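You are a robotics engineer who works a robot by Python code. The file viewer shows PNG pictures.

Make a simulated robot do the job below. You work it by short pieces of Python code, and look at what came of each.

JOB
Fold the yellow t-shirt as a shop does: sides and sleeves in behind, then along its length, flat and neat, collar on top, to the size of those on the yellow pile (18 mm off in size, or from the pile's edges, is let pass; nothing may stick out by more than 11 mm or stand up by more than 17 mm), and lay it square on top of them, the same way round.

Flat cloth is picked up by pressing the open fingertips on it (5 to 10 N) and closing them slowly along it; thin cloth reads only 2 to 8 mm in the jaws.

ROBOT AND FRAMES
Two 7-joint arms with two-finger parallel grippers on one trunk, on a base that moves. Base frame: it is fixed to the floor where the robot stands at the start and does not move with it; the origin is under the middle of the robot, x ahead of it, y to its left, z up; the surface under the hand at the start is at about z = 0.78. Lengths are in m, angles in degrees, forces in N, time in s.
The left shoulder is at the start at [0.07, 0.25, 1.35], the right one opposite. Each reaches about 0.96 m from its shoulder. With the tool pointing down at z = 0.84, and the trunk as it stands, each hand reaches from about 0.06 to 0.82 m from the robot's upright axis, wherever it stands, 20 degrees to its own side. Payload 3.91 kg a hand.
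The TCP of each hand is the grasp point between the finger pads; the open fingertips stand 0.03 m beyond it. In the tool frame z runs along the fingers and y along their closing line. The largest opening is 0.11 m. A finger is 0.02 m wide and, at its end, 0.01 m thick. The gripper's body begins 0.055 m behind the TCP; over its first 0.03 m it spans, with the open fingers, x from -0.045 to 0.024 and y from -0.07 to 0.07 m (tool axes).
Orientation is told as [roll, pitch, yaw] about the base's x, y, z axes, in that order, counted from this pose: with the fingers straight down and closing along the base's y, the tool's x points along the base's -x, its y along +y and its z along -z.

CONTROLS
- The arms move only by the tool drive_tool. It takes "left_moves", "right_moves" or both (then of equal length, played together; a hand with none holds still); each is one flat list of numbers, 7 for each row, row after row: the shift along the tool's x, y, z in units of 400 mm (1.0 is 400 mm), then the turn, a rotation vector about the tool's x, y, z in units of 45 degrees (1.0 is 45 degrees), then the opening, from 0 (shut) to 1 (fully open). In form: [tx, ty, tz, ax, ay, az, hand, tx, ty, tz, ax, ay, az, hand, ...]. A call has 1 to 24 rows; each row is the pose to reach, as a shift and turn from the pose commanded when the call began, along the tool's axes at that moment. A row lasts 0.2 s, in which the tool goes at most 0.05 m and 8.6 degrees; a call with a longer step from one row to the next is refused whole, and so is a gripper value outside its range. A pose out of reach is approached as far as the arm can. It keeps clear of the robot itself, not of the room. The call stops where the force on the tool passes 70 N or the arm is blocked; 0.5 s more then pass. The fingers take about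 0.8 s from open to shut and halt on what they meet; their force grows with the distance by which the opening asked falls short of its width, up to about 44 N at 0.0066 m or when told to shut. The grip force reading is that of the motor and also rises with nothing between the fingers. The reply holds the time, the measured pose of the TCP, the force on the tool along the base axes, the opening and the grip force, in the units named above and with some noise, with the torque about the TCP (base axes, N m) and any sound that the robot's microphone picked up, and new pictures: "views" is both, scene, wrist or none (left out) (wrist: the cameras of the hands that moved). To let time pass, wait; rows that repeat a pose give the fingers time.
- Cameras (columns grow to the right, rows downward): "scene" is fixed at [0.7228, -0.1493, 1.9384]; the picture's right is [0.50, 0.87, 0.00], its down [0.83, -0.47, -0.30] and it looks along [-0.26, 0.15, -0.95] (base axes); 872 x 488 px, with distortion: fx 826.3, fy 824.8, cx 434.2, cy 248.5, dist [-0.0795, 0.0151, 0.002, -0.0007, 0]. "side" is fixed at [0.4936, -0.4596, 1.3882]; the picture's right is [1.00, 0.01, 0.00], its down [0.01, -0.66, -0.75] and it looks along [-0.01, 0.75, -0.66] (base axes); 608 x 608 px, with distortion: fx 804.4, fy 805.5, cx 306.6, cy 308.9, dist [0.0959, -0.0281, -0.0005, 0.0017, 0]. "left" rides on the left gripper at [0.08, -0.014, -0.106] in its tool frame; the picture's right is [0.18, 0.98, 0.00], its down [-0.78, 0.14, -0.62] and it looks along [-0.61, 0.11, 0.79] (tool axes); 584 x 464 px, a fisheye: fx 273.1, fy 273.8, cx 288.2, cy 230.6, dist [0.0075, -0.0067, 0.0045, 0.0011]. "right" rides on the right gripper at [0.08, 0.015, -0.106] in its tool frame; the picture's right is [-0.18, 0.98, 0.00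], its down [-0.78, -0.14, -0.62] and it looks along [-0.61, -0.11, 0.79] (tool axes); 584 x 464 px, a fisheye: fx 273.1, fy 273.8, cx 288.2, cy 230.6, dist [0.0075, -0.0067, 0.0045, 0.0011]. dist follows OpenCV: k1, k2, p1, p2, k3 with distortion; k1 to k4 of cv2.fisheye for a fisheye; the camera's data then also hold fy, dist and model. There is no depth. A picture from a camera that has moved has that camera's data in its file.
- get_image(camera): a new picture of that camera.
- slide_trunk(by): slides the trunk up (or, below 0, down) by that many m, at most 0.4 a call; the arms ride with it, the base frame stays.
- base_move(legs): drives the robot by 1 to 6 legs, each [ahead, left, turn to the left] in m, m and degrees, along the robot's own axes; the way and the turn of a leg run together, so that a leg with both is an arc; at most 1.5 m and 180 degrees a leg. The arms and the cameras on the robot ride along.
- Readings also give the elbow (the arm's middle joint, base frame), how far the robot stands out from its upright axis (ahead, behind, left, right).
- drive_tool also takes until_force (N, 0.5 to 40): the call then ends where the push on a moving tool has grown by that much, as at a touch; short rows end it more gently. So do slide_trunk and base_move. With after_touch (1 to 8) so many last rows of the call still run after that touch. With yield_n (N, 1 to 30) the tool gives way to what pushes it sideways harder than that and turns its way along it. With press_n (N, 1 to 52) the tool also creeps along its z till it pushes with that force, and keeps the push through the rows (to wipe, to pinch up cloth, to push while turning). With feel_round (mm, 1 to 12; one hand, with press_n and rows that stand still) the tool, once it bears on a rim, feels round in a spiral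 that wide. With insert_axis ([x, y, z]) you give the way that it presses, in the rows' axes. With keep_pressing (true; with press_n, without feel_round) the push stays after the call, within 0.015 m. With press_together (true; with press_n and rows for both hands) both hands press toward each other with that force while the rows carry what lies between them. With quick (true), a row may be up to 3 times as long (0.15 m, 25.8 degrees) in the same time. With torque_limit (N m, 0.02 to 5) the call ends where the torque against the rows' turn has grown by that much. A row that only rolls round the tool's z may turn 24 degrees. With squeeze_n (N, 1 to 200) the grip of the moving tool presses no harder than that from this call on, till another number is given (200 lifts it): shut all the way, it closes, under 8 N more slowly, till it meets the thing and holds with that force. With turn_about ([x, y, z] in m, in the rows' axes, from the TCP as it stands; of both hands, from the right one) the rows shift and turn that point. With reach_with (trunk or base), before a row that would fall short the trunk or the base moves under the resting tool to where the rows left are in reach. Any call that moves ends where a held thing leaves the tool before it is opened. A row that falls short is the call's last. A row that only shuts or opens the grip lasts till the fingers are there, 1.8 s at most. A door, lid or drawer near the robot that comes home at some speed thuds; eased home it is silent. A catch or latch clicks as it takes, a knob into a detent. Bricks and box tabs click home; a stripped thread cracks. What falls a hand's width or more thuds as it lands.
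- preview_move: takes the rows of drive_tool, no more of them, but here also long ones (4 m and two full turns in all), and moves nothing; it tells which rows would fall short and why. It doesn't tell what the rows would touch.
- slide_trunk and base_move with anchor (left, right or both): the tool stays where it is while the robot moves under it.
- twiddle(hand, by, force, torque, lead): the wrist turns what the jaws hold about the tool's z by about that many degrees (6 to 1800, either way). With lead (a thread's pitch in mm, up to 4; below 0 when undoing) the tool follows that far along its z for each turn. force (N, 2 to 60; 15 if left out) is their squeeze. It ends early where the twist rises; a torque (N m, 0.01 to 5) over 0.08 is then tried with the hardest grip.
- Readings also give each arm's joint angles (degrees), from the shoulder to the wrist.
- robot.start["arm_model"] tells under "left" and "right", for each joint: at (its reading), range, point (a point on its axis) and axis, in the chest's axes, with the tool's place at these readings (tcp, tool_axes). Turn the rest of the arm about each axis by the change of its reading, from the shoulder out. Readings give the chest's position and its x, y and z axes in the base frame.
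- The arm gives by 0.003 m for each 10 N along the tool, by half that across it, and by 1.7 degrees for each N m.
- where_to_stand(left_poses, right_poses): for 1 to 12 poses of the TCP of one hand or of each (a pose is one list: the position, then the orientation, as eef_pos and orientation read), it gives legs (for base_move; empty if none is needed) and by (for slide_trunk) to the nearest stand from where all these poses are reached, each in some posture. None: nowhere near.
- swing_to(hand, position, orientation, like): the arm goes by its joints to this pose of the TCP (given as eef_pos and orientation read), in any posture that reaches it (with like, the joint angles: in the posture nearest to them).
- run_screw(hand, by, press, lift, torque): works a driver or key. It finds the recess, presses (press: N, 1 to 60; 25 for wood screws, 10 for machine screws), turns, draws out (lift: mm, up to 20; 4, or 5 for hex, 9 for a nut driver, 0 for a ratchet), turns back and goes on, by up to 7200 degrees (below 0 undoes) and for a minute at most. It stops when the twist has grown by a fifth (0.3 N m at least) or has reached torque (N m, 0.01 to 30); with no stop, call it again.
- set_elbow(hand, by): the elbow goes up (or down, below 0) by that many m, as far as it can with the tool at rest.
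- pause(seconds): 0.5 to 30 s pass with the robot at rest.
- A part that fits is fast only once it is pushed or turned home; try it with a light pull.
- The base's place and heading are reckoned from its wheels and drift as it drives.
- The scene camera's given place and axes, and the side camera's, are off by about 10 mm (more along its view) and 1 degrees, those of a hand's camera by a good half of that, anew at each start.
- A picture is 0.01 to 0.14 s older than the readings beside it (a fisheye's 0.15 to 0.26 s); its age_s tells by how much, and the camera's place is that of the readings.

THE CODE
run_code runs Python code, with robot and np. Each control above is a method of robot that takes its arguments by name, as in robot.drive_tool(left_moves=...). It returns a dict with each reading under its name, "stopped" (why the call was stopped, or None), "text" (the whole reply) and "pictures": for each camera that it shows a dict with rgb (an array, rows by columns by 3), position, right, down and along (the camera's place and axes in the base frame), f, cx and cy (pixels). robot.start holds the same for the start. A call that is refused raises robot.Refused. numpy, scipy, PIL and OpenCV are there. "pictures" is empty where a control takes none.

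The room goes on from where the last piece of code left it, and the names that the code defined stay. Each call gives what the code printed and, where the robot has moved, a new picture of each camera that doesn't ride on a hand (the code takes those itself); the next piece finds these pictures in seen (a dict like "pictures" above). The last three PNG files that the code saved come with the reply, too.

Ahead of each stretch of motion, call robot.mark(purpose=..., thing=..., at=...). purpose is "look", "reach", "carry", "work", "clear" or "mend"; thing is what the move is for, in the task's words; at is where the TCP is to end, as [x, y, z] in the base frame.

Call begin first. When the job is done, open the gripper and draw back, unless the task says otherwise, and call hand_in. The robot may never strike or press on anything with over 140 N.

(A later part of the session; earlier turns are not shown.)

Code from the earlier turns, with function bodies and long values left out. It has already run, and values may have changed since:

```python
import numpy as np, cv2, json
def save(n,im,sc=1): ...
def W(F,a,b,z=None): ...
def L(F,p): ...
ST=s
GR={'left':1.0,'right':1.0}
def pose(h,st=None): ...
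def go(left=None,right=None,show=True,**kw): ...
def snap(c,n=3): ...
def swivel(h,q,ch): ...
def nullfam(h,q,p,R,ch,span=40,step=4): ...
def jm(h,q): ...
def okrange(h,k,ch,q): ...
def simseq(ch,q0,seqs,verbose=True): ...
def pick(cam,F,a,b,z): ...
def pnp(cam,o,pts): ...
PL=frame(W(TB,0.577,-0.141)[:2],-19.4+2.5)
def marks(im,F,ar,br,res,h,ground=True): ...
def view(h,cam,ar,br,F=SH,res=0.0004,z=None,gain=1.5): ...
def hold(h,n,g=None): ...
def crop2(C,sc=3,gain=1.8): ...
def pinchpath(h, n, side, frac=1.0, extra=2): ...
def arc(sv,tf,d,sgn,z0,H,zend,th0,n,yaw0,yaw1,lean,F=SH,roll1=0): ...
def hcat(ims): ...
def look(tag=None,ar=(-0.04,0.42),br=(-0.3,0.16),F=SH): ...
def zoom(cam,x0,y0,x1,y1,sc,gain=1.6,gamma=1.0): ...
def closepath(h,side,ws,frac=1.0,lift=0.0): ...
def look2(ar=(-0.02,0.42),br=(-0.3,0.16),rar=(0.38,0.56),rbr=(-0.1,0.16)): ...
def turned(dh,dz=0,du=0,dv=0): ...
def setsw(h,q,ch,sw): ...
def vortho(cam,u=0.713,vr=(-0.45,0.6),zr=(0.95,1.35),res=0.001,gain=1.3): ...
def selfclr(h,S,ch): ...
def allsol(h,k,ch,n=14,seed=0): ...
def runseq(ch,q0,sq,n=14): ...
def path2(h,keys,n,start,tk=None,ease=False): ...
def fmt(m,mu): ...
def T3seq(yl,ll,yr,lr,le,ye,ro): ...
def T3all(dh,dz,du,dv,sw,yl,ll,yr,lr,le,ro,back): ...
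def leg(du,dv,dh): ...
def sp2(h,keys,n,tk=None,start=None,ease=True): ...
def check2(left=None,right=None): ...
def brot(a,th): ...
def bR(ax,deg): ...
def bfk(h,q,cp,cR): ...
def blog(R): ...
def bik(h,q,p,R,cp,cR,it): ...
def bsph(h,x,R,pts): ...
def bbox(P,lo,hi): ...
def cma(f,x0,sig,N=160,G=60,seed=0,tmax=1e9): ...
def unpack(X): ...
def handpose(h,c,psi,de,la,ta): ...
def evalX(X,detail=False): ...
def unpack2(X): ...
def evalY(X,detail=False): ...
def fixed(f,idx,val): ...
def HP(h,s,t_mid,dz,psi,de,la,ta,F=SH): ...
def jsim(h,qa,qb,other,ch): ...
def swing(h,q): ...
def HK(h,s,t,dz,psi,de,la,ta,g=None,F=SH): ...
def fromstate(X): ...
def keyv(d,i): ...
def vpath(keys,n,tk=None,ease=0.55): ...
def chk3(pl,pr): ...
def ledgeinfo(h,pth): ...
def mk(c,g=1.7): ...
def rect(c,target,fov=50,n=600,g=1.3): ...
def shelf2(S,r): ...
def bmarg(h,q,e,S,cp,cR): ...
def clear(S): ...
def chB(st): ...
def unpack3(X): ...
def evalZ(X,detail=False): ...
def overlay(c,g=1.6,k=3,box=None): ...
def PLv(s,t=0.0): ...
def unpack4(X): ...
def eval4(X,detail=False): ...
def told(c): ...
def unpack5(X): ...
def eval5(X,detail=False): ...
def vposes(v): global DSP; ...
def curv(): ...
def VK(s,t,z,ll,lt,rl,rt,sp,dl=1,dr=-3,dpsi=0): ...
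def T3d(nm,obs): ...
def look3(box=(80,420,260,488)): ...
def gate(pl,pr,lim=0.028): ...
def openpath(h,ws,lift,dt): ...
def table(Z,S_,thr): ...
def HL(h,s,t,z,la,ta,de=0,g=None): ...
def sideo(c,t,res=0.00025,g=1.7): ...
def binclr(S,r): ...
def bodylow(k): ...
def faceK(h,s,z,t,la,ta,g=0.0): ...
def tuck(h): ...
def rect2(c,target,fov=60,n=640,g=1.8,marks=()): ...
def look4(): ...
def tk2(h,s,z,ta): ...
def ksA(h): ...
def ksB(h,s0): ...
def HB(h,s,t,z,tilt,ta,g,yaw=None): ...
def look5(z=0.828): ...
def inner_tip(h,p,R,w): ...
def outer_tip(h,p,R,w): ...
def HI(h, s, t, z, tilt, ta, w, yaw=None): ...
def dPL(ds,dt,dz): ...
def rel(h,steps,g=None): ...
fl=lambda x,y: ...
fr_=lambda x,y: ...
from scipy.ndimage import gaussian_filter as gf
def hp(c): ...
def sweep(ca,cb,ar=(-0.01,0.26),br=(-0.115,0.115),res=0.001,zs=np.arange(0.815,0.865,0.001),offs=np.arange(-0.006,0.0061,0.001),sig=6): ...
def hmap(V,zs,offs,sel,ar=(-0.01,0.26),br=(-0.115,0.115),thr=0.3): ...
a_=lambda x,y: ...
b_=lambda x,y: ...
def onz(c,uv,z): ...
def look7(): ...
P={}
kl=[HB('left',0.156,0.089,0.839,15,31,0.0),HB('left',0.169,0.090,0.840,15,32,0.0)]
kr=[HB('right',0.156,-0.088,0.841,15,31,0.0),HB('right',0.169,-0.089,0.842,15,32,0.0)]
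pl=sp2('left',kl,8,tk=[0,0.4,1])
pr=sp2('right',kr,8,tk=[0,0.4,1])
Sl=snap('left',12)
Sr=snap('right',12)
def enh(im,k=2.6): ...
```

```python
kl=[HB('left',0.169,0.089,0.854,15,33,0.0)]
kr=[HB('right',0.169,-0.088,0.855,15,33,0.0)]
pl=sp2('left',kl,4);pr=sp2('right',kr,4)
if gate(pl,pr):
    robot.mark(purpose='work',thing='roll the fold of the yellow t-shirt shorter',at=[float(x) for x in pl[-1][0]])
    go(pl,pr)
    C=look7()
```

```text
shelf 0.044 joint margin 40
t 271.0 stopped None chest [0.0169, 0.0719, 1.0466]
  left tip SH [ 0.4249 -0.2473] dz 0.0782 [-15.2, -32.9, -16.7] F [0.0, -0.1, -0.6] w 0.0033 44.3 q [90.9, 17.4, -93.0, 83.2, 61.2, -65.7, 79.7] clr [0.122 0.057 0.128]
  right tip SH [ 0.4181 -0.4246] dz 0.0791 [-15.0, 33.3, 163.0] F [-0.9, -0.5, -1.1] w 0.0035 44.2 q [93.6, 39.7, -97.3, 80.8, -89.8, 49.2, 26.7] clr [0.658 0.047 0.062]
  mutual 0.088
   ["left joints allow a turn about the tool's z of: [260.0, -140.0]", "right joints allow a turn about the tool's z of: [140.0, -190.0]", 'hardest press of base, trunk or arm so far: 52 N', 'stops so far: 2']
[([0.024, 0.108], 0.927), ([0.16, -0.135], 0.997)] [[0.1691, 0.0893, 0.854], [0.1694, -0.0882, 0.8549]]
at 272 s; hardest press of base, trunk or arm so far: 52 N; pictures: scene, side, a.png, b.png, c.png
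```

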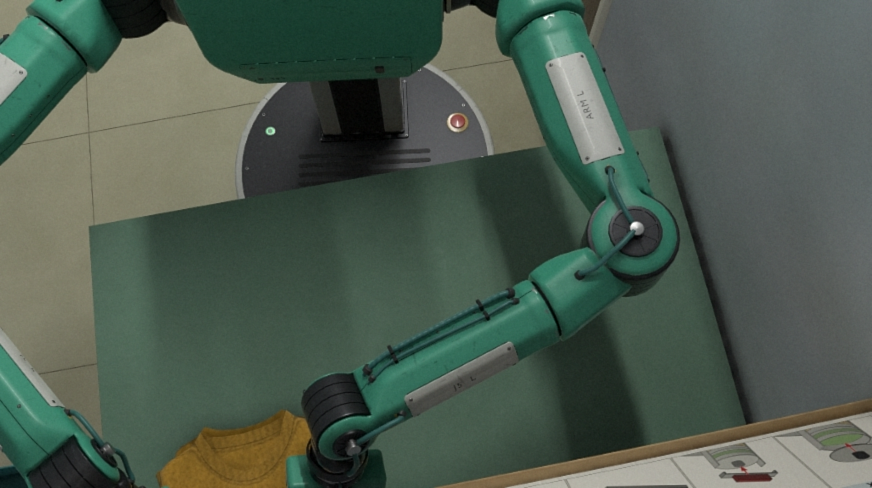

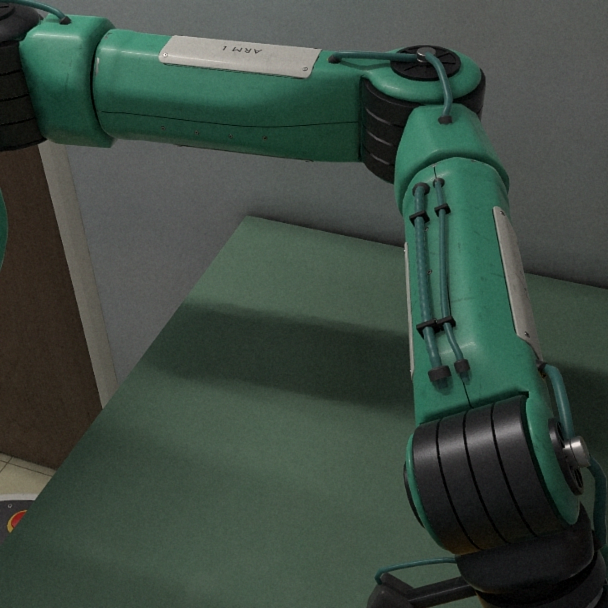

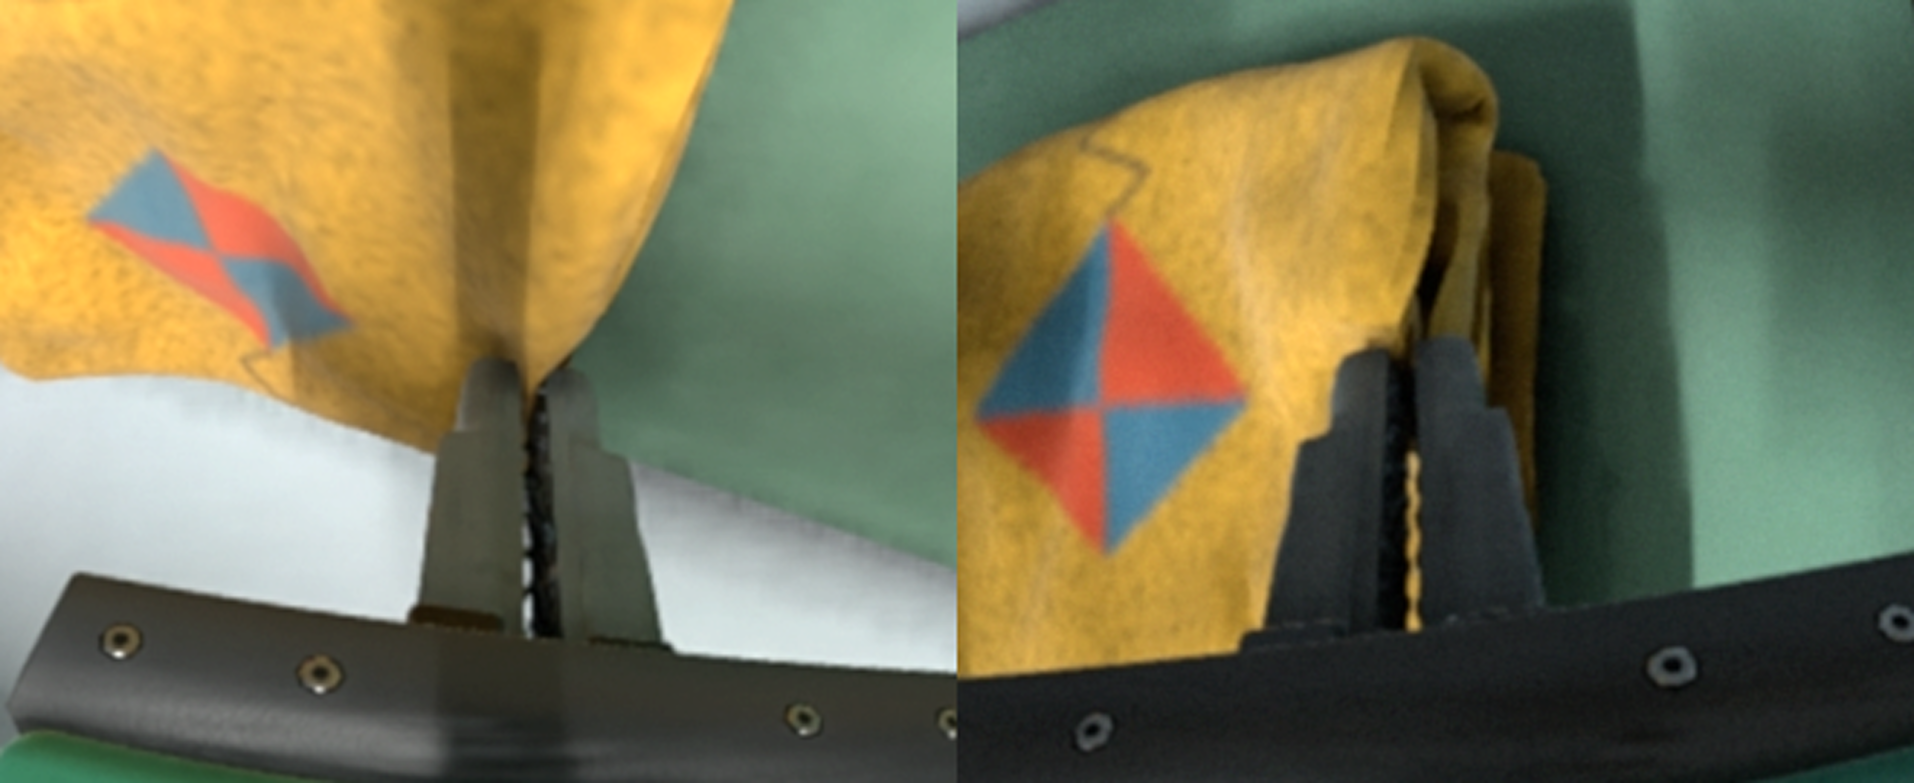

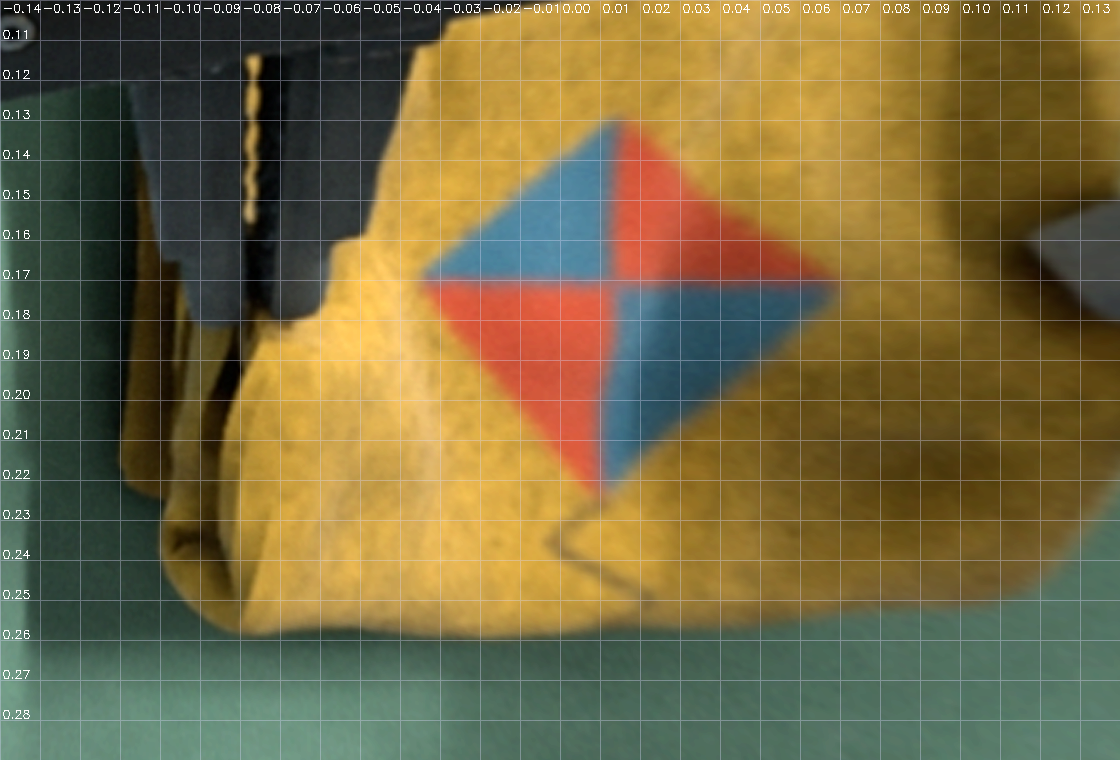

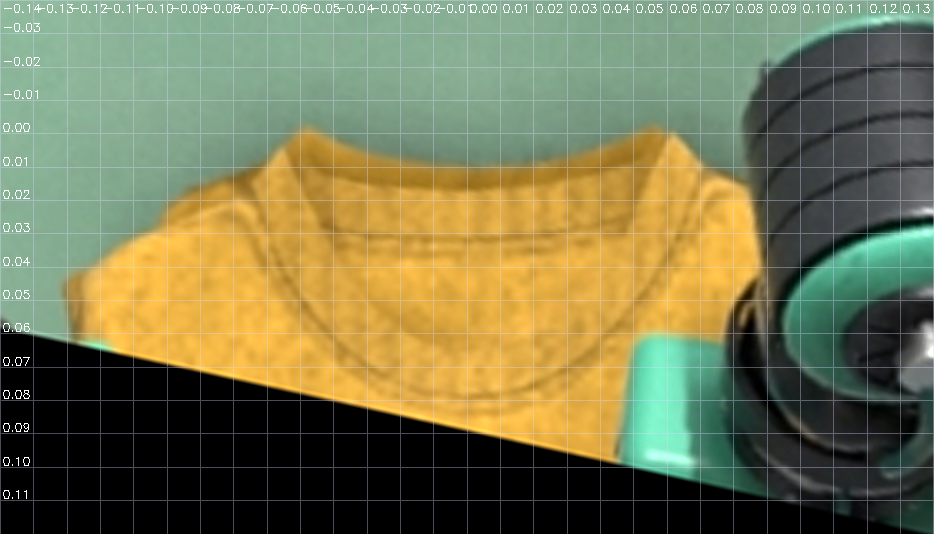

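```python
kl=[HB('left',0.158,0.092,0.849,15,32,0.0),HB('left',0.147,0.092,0.846,15,31,0.0),HB('left',0.147,0.090,0.838,15,31,0.0)]
kr=[HB('right',0.158,-0.090,0.850,13,32,0.0),HB('right',0.146,-0.090,0.847,10,31,0.0),HB('right',0.146,-0.089,0.8405,8,31,0.0)]
pl=sp2('left',kl,8);pr=sp2('right',kr,8)
pr+=[HB('right',0.146,-0.0895,0.8405,8,31,w) for w in(0.009,0.016,0.02,0.02)];pl+=[pl[-1]]*4
chk3(pl,pr)
if gate(pl,pr):
    robot.mark(purpose='mend',thing='free the lower half of the yellow t-shirt from the right pinch',at=[float(x) for x in pr[-1][0]])
    go(pl,pr)
    C=look7()
```

```text
left step 0.006 0.5 err 0.000 wall/ledge/table [0.117 0.057 0.111] q [ 90.  18. -93.  85.  61. -66.  81.]
right step 0.007 1.5 err 0.000 wall/ledge/table [0.658 0.047 0.058] q [  96.   39. -102.   85.  -97.   53.   37.]
mutual 0.076
   left jm 40 el 82 self 0.088 dq 0
   right jm 45 el 80 self 0.122 dq 2
   side cam 0.299
shelf 0.047 joint margin 40
t 275.1 stopped None chest [0.0169, 0.0721, 1.0454]
  left tip SH [ 0.4026 -0.2458] dz 0.0625 [-14.5, -31.4, -17.0] F [0.4, 0.2, 0.0] w 0.0033 44.3 q [89.9, 17.8, -93.2, 86.4, 60.6, -67.3, 82.2] clr [0.119 0.079 0.114]
  right tip SH [ 0.3952 -0.4246] dz 0.0642 [-7.9, 30.6, 163.0] F [-0.1, -1.3, -0.6] w 0.02 0.0 q [97.0, 39.5, -102.9, 85.9, -96.7, 52.5, 37.4] clr [0.658 0.064 0.064]
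  mutual 0.074
   ['left_mean force: [0.46, 0.09, 0.12]', 'right_mean force: [0.02, -1.05, -0.62]', "left joints allow a turn about the tool's z of: [260.0, -140.0]", "right joints allow a turn about the tool's z of: [130.0, -210.0]", 'hardest press of base, trunk or arm so far: 52 N', 'stops so far: 2']
[([0.004, 0.108], 0.915), ([0.141, -0.12], 0.987)] [[0.1468, 0.0899, 0.8383], [0.1465, -0.0891, 0.84]]
at 276 s; hardest press of base, trunk or arm so far: 52 N; pictures: scene, side, a.png, b.png, c.png
```

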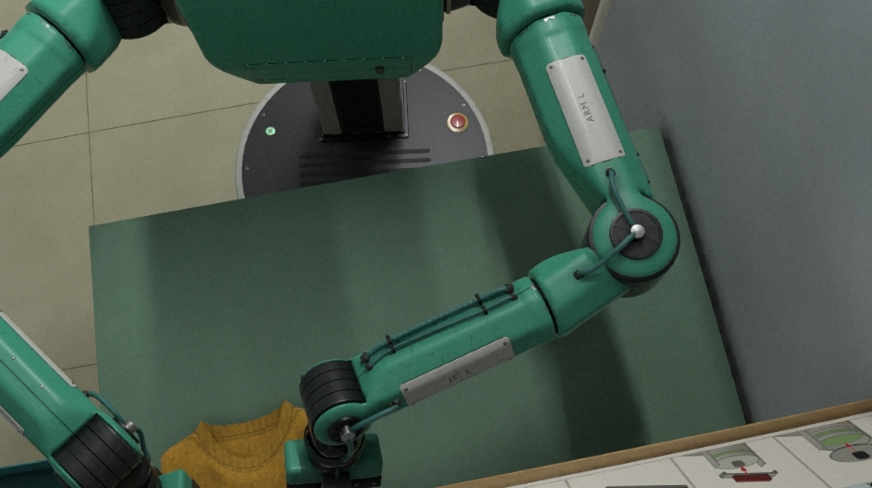

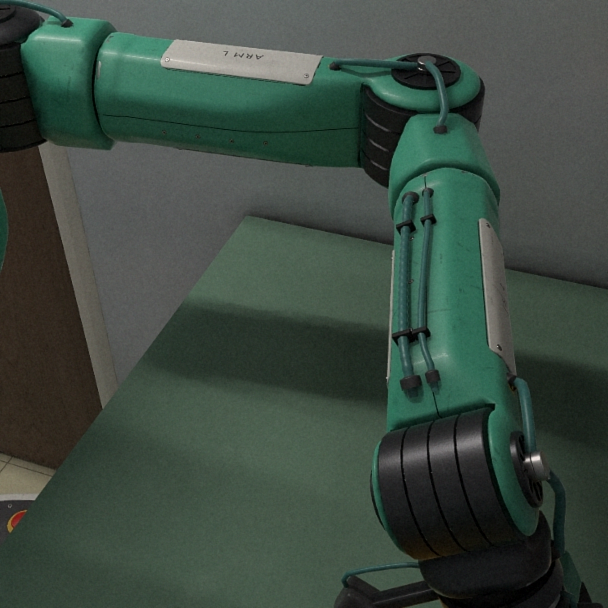

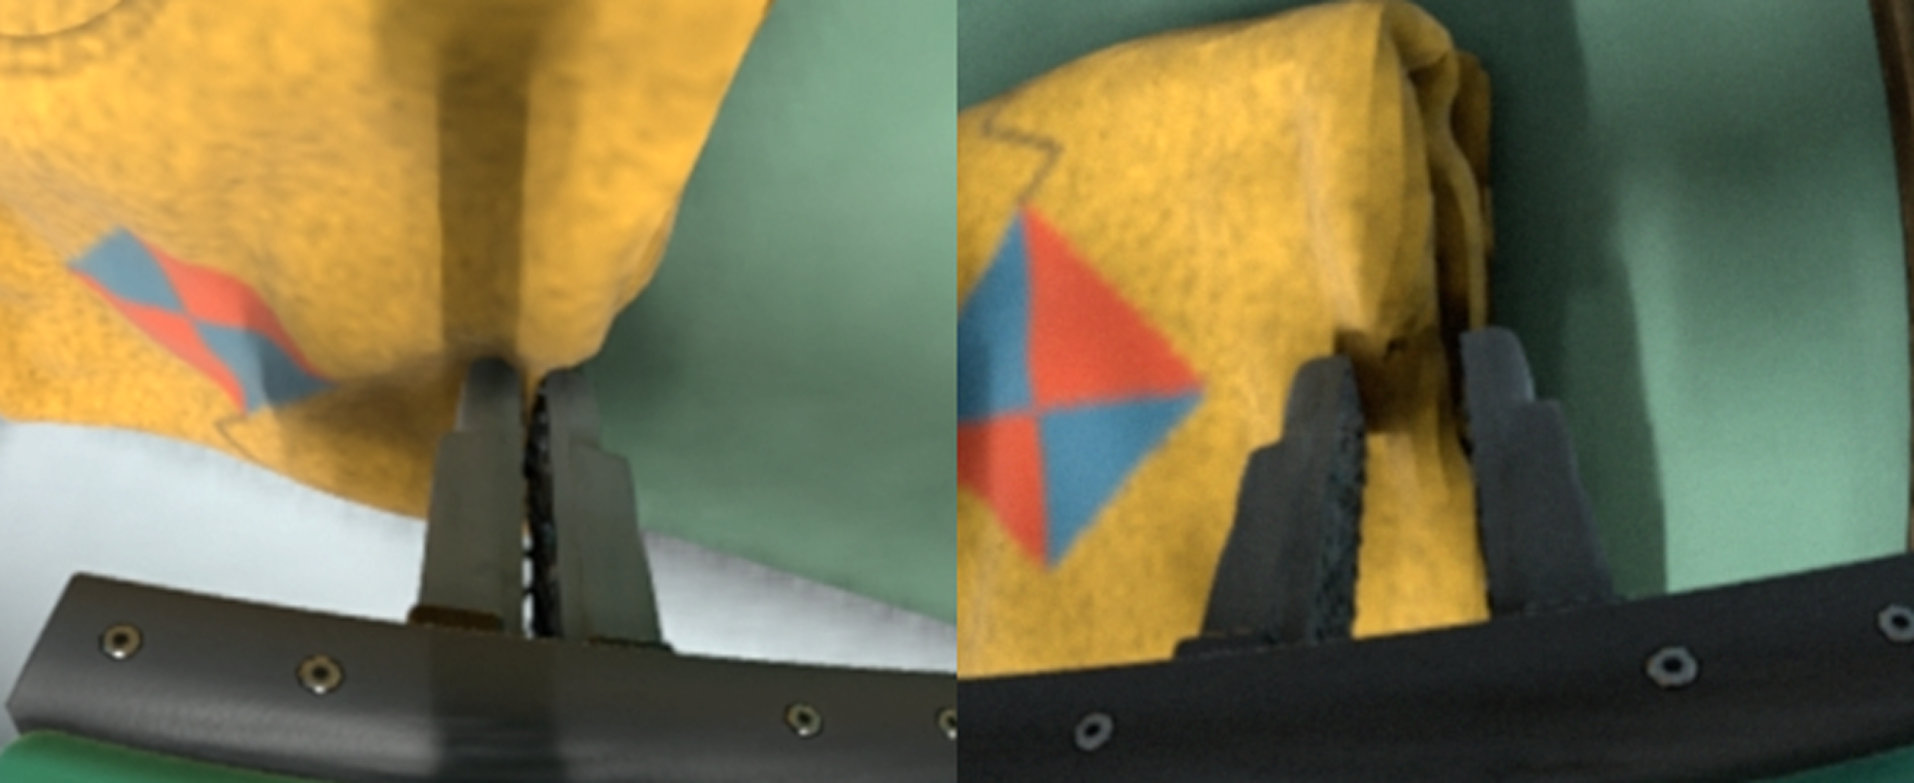

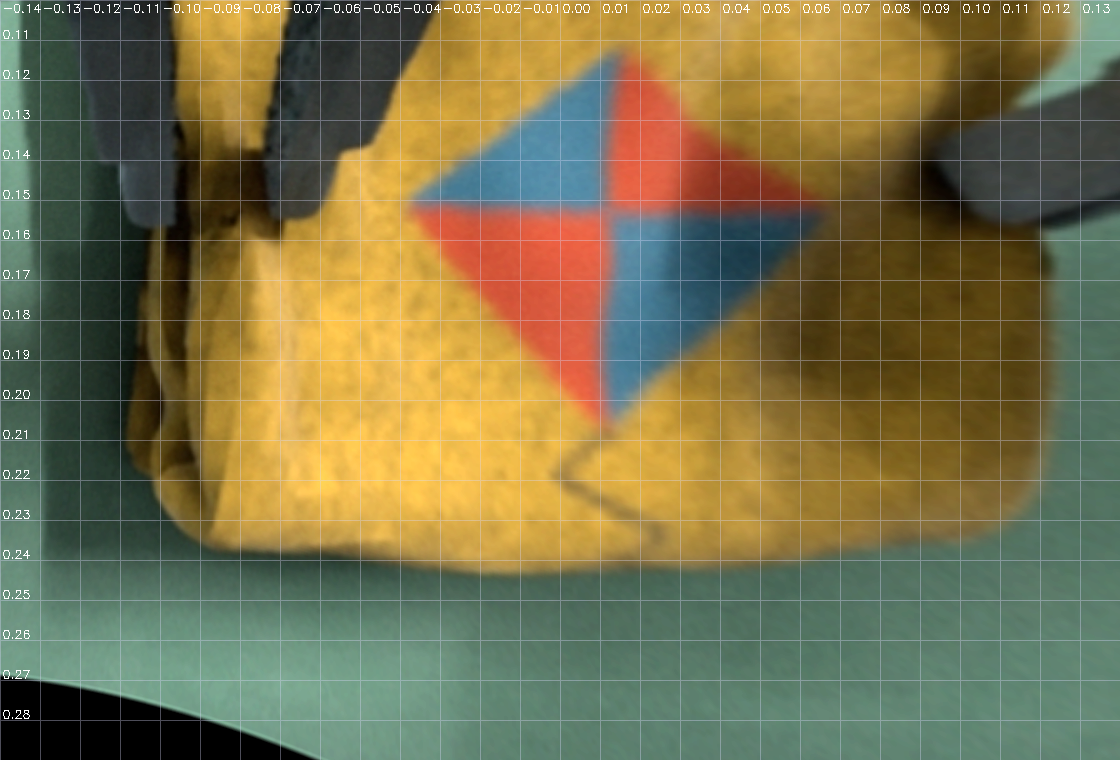

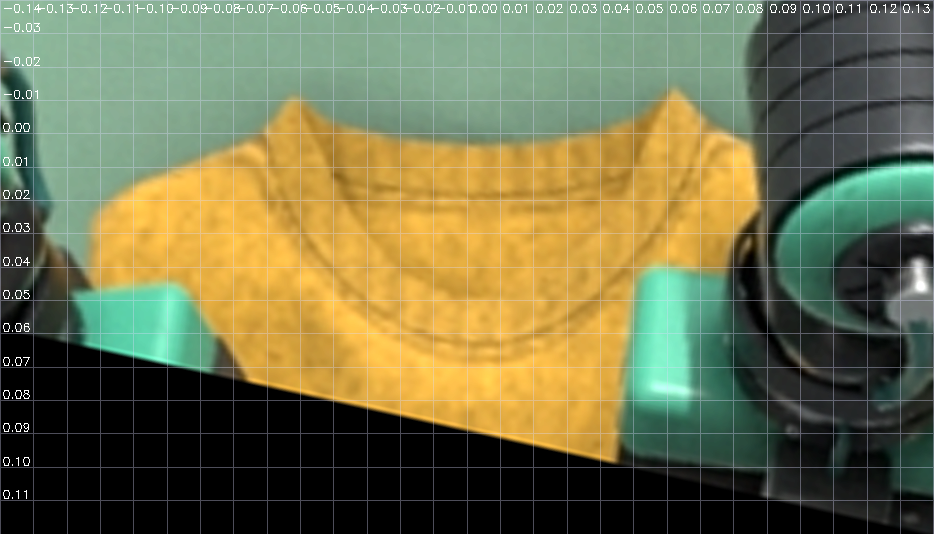

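```python
a=[HB('left',0.147,0.090,0.839,15,31,w) for w in(0.010,0.018,0.02)]
pl=a+sp2('left',[HB('left',0.148,0.088,0.853,11,31,0.022),HB('left',0.150,0.076,0.850,7,31,0.022),HB('left',0.150,0.075,0.8325,5,31,0.022)],10,tk=[0,0.3,0.55,1],start=a[-1])
pr=sp2('right',[HB('right',0.147,-0.088,0.852,7,31,0.022),HB('right',0.150,-0.077,0.851,5,31,0.022),HB('right',0.150,-0.076,0.834,4,31,0.022)],13,tk=[0,0.35,0.62,1])
pl+=[pl[-1]];pr+=[pr[-1]]
chk3(pl,pr)
```

```text
left step 0.009 2.0 err 0.000 wall/ledge/table [0.119 0.063 0.112] q [ 91.  10. -96.  78.  62. -75.  83.]
right step 0.006 0.7 err 0.000 wall/ledge/table [0.658 0.055 0.063] q [  97.   36. -105.   85. -101.   54.   43.]
mutual 0.020
   left jm 33 el 77 self 0.075 dq 2
   right jm 42 el 84 self 0.117 dq 1
   side cam 0.290
at 276 s; hardest press of base, trunk or arm so far: 52 N; pictures: none, as the robot has not moved
```

```python
def HP(h,s,t,z,tilt,ta,g,psi):
    p,R,_=HB(h,s,t,z,tilt,ta,g);R=bR('z',-psi if h=='left' else psi)@R
    return (W(PL,s,t,z)-0.03*R[:,2],R,g)
a=[HB('left',0.147,0.090,0.839,15,31,w) for w in(0.010,0.018,0.02)]
pl=a+sp2('left',[HP('left',0.148,0.088,0.853,12,31,0.022,5),HP('left',0.152,0.076,0.850,7,32,0.022,16),HP('left',0.152,0.075,0.8325,6,32,0.022,18)],10,tk=[0,0.3,0.55,1],start=a[-1])
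pr=sp2('right',[HP('right',0.147,-0.088,0.852,7,31,0.022,6),HP('right',0.151,-0.077,0.851,6,32,0.022,16),HP('right',0.151,-0.076,0.834,5,32,0.022,18)],13,tk=[0,0.35,0.62,1])
pl+=[pl[-1]];pr+=[pr[-1]]
chk3(pl,pr)
e1=[HP('left',0.192,0.075,0.84,6,36,0.0,18)];e2=[HP('right',0.192,-0.076,0.842,5,36,0.0,18)]
chk3(pl+e1,pr+e2)
```

```text
left step 0.008 4.8 err 0.000 wall/ledge/table [0.119 0.057 0.111] q [ 90.  15. -95.  81.  65. -65.  64.]
right step 0.005 3.5 err 0.000 wall/ledge/table [0.658 0.048 0.059] q [  94.   39. -100.   82.  -89.   51.   13.]
mutual 0.063
   left jm 38 el 81 self 0.084 dq 5
   right jm 44 el 81 self 0.121 dq 4
   side cam 0.292
left step 0.039 4.8 err 0.000 wall/ledge/table [0.119 0.049 0.108] q [ 90.  14. -95.  76.  63. -61.  61.]
right step 0.040 4.0 err 0.000 wall/ledge/table [0.658 0.041 0.059] q [ 93.  35. -98.  74. -87.  48.   9.]
mutual 0.063
   left jm 37 el 75 self 0.083 dq 5
   right jm 44 el 74 self 0.116 dq 7
   side cam 0.292
at 276 s; hardest press of base, trunk or arm so far: 52 N; pictures: none, as the robot has not moved
```

```python
if gate(pl,pr):
    robot.mark(purpose='mend',thing='grip the top half of the yellow t-shirt alone',at=[float(x) for x in pr[-1][0]])
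    go(pl,pr)
    C=look7()
```

```text
shelf 0.048 joint margin 38
t 279.2 stopped None chest [0.0167, 0.0721, 1.049]
  left tip SH [ 0.4075 -0.2605] dz 0.0565 [-6.5, -31.8, -34.8] F [0.1, -0.2, 0.9] w 0.0213 0.1 q [90.1, 15.8, -94.3, 82.1, 64.7, -64.7, 64.4] clr [0.132 0.067 0.114]
  right tip SH [ 0.3994 -0.4119] dz 0.0590 [-5.0, 32.4, -179.0] F [-0.5, -1.1, 0.9] w 0.022 0.2 q [93.4, 39.5, -99.2, 83.2, -90.3, 50.6, 14.4] clr [0.658 0.062 0.061]
  mutual 0.065
   ["left joints allow a turn about the tool's z of: [240.0, -150.0]", "right joints allow a turn about the tool's z of: [160.0, -180.0]", 'hardest press of base, trunk or arm so far: 52 N', 'stops so far: 2']
[([0.014, 0.118], 0.909), ([0.148, -0.103], 0.983)] [[0.1522, 0.0754, 0.8324], [0.1502, -0.0762, 0.8349]]
at 280 s; hardest press of base, trunk or arm so far: 52 N; pictures: scene, side, a.png, b.png, c.png
```

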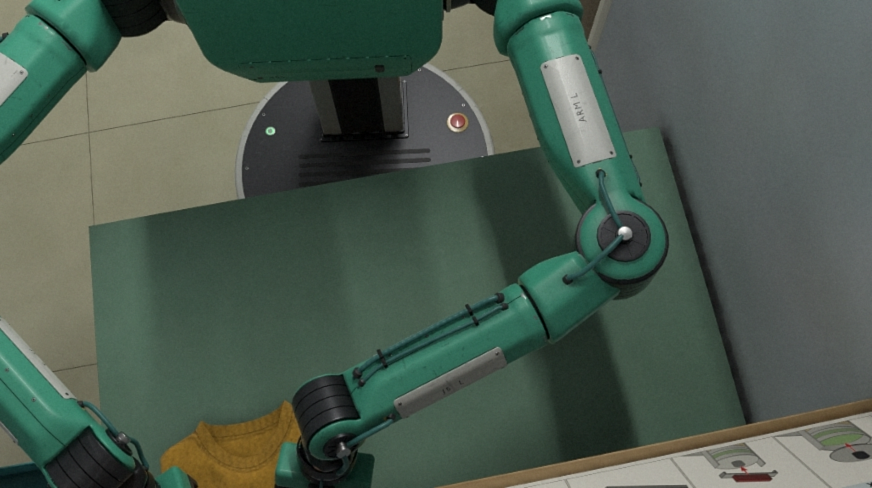

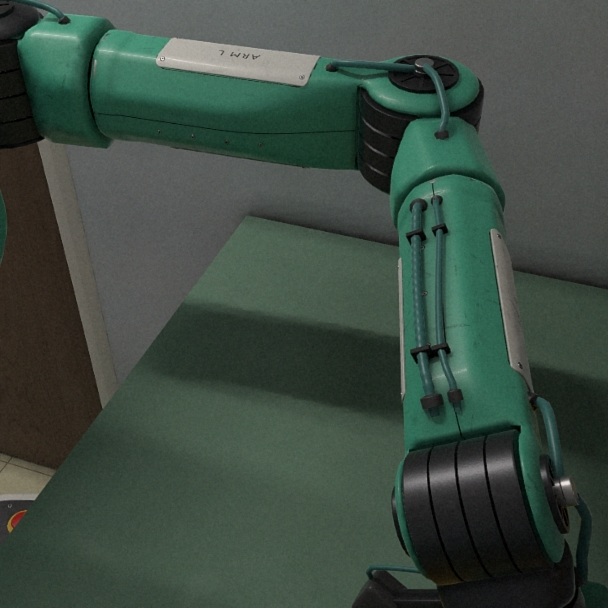

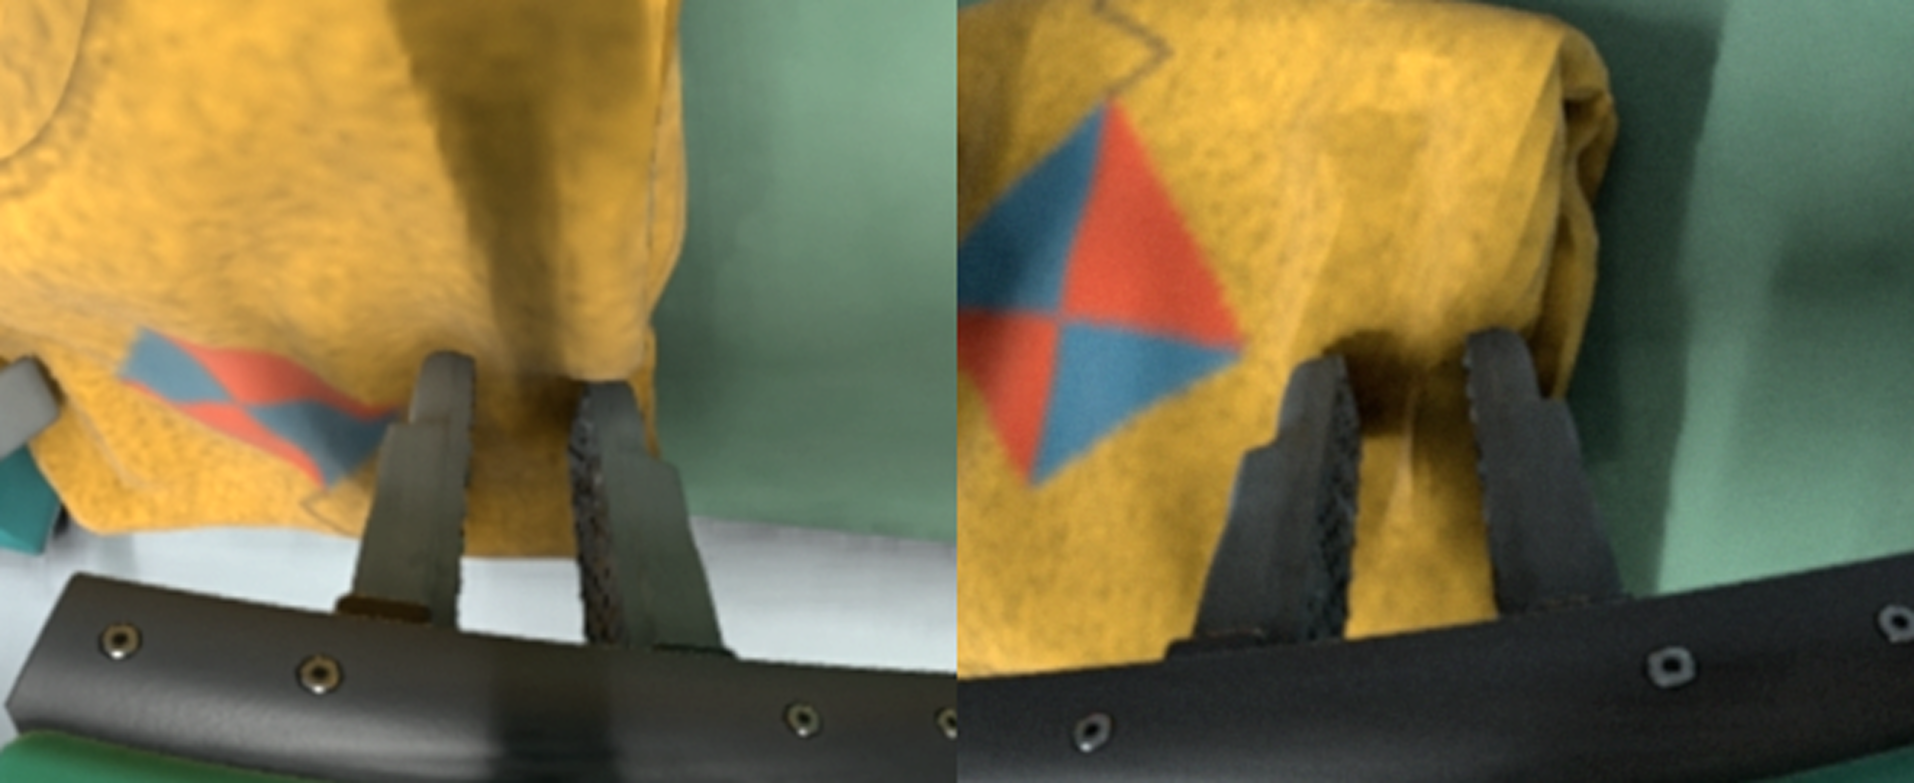

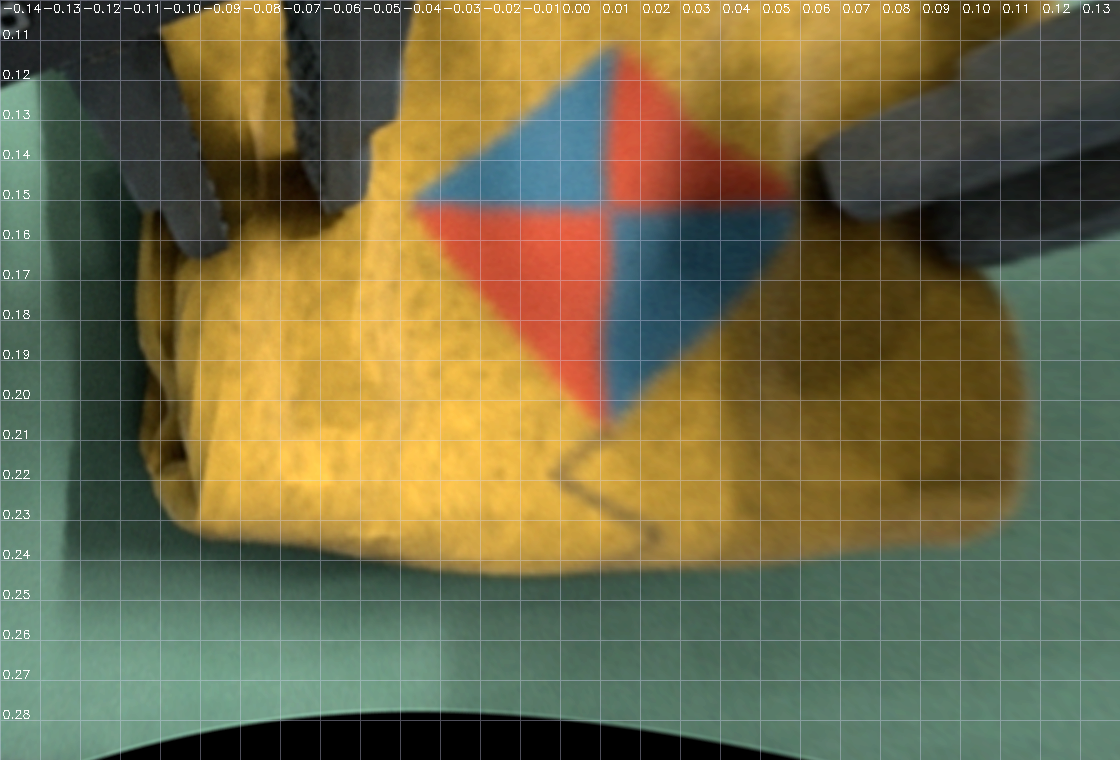

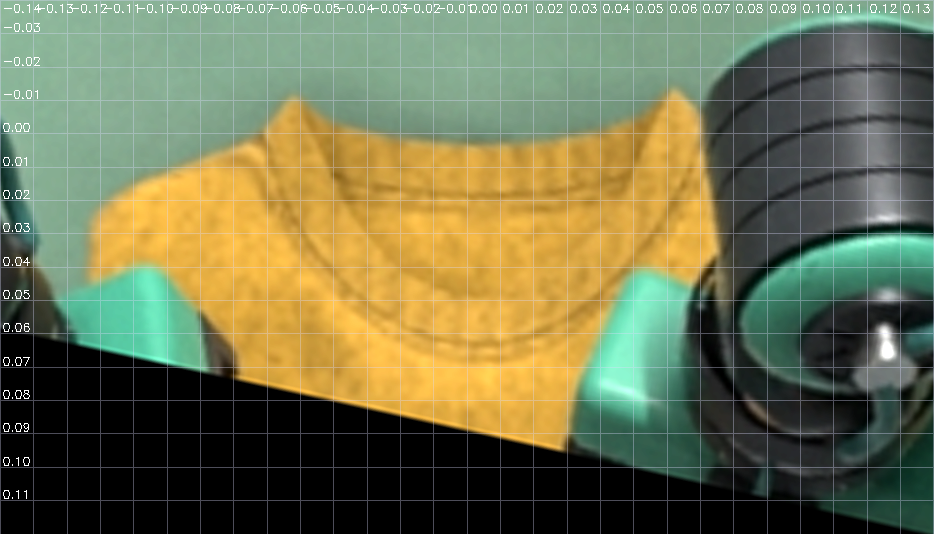

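```python
ws=[0.021,0.017,0.013,0.009,0.005,0,0,0]
pl=[(k[0],k[1],w) for k,w in zip(rel('left',[(0,0,-0.0016)]*8),ws)]
pr=[(k[0],k[1],w) for k,w in zip(rel('right',[(0,0,-0.0006)]*8),ws)]
robot.mark(purpose='mend',thing='grip the top half of the yellow t-shirt alone',at=[float(x) for x in pr[-1][0]])
go(pl,pr)
if min(ST['left_grip_width'],ST['right_grip_width'])>0.0012:
    kl=[HP('left',0.153,0.076,0.840,6,32,0.0,18),HP('left',0.168,0.078,0.841,6,33,0.0,18)]
    kr=[HP('right',0.152,-0.077,0.842,5,32,0.0,18),HP('right',0.167,-0.079,0.843,5,33,0.0,18)]
    pl=sp2('left',kl,8,tk=[0,0.4,1]);pr=sp2('right',kr,8,tk=[0,0.4,1])
    if gate(pl,pr):
        robot.mark(purpose='work',thing='roll the fold of the yellow t-shirt shorter',at=[float(x) for x in pl[-1][0]])
        go(pl,pr)
C=look7()
```

```text
t 282.3 stopped None chest [0.0165, 0.0722, 1.049]
  left tip SH [ 0.4076 -0.2602] dz 0.0554 [-6.4, -31.7, -34.8] F [0.1, -0.5, 1.8] w 0.0029 44.6 q [89.9, 15.7, -94.3, 81.9, 64.6, -64.8, 64.3] clr [0.133 0.068 0.112]
  right tip SH [ 0.3998 -0.412 ] dz 0.0583 [-4.9, 32.2, -178.9] F [-0.4, -0.3, 0.9] w 0.0018 44.4 q [93.4, 39.3, -99.2, 82.9, -90.2, 50.8, 14.3] clr [0.658 0.061 0.062]
  mutual 0.065
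   ['left_mean force: [0.23, -0.13, 1.72]', 'right_mean force: [-0.15, -0.76, 0.92]', "left joints allow a turn about the tool's z of: [240.0, -150.0]", "right joints allow a turn about the tool's z of: [160.0, -180.0]", 'hardest press of base, trunk or arm so far: 52 N', 'stops so far: 2']
shelf 0.045 joint margin 38
t 284.4 stopped None chest [0.0167, 0.0719, 1.0419]
  left tip SH [ 0.4235 -0.2591] dz 0.0650 [-5.9, -33.3, -35.0] F [-0.1, -0.3, -0.5] w 0.0026 44.3 q [91.9, 15.6, -95.1, 80.3, 65.5, -63.7, 63.0] clr [0.134 0.056 0.118]
  right tip SH [ 0.4161 -0.4151] dz 0.0668 [-5.2, 33.2, -179.0] F [-0.6, -0.3, -0.3] w 0.0018 43.4 q [94.9, 37.9, -99.9, 79.7, -87.3, 50.3, 11.7] clr [0.658 0.047 0.064]
  mutual 0.070
   ["left joints allow a turn about the tool's z of: [240.0, -160.0]", "right joints allow a turn about the tool's z of: [160.0, -180.0]", 'hardest press of base, trunk or arm so far: 52 N', 'stops so far: 2']
[([0.029, 0.12], 0.914), ([0.163, -0.106], 0.99)] [[0.1682, 0.0774, 0.8409], [0.167, -0.0787, 0.8426]]
at 284 s; hardest press of base, trunk or arm so far: 52 N; pictures: scene, side, a.png, b.png, c.png
```

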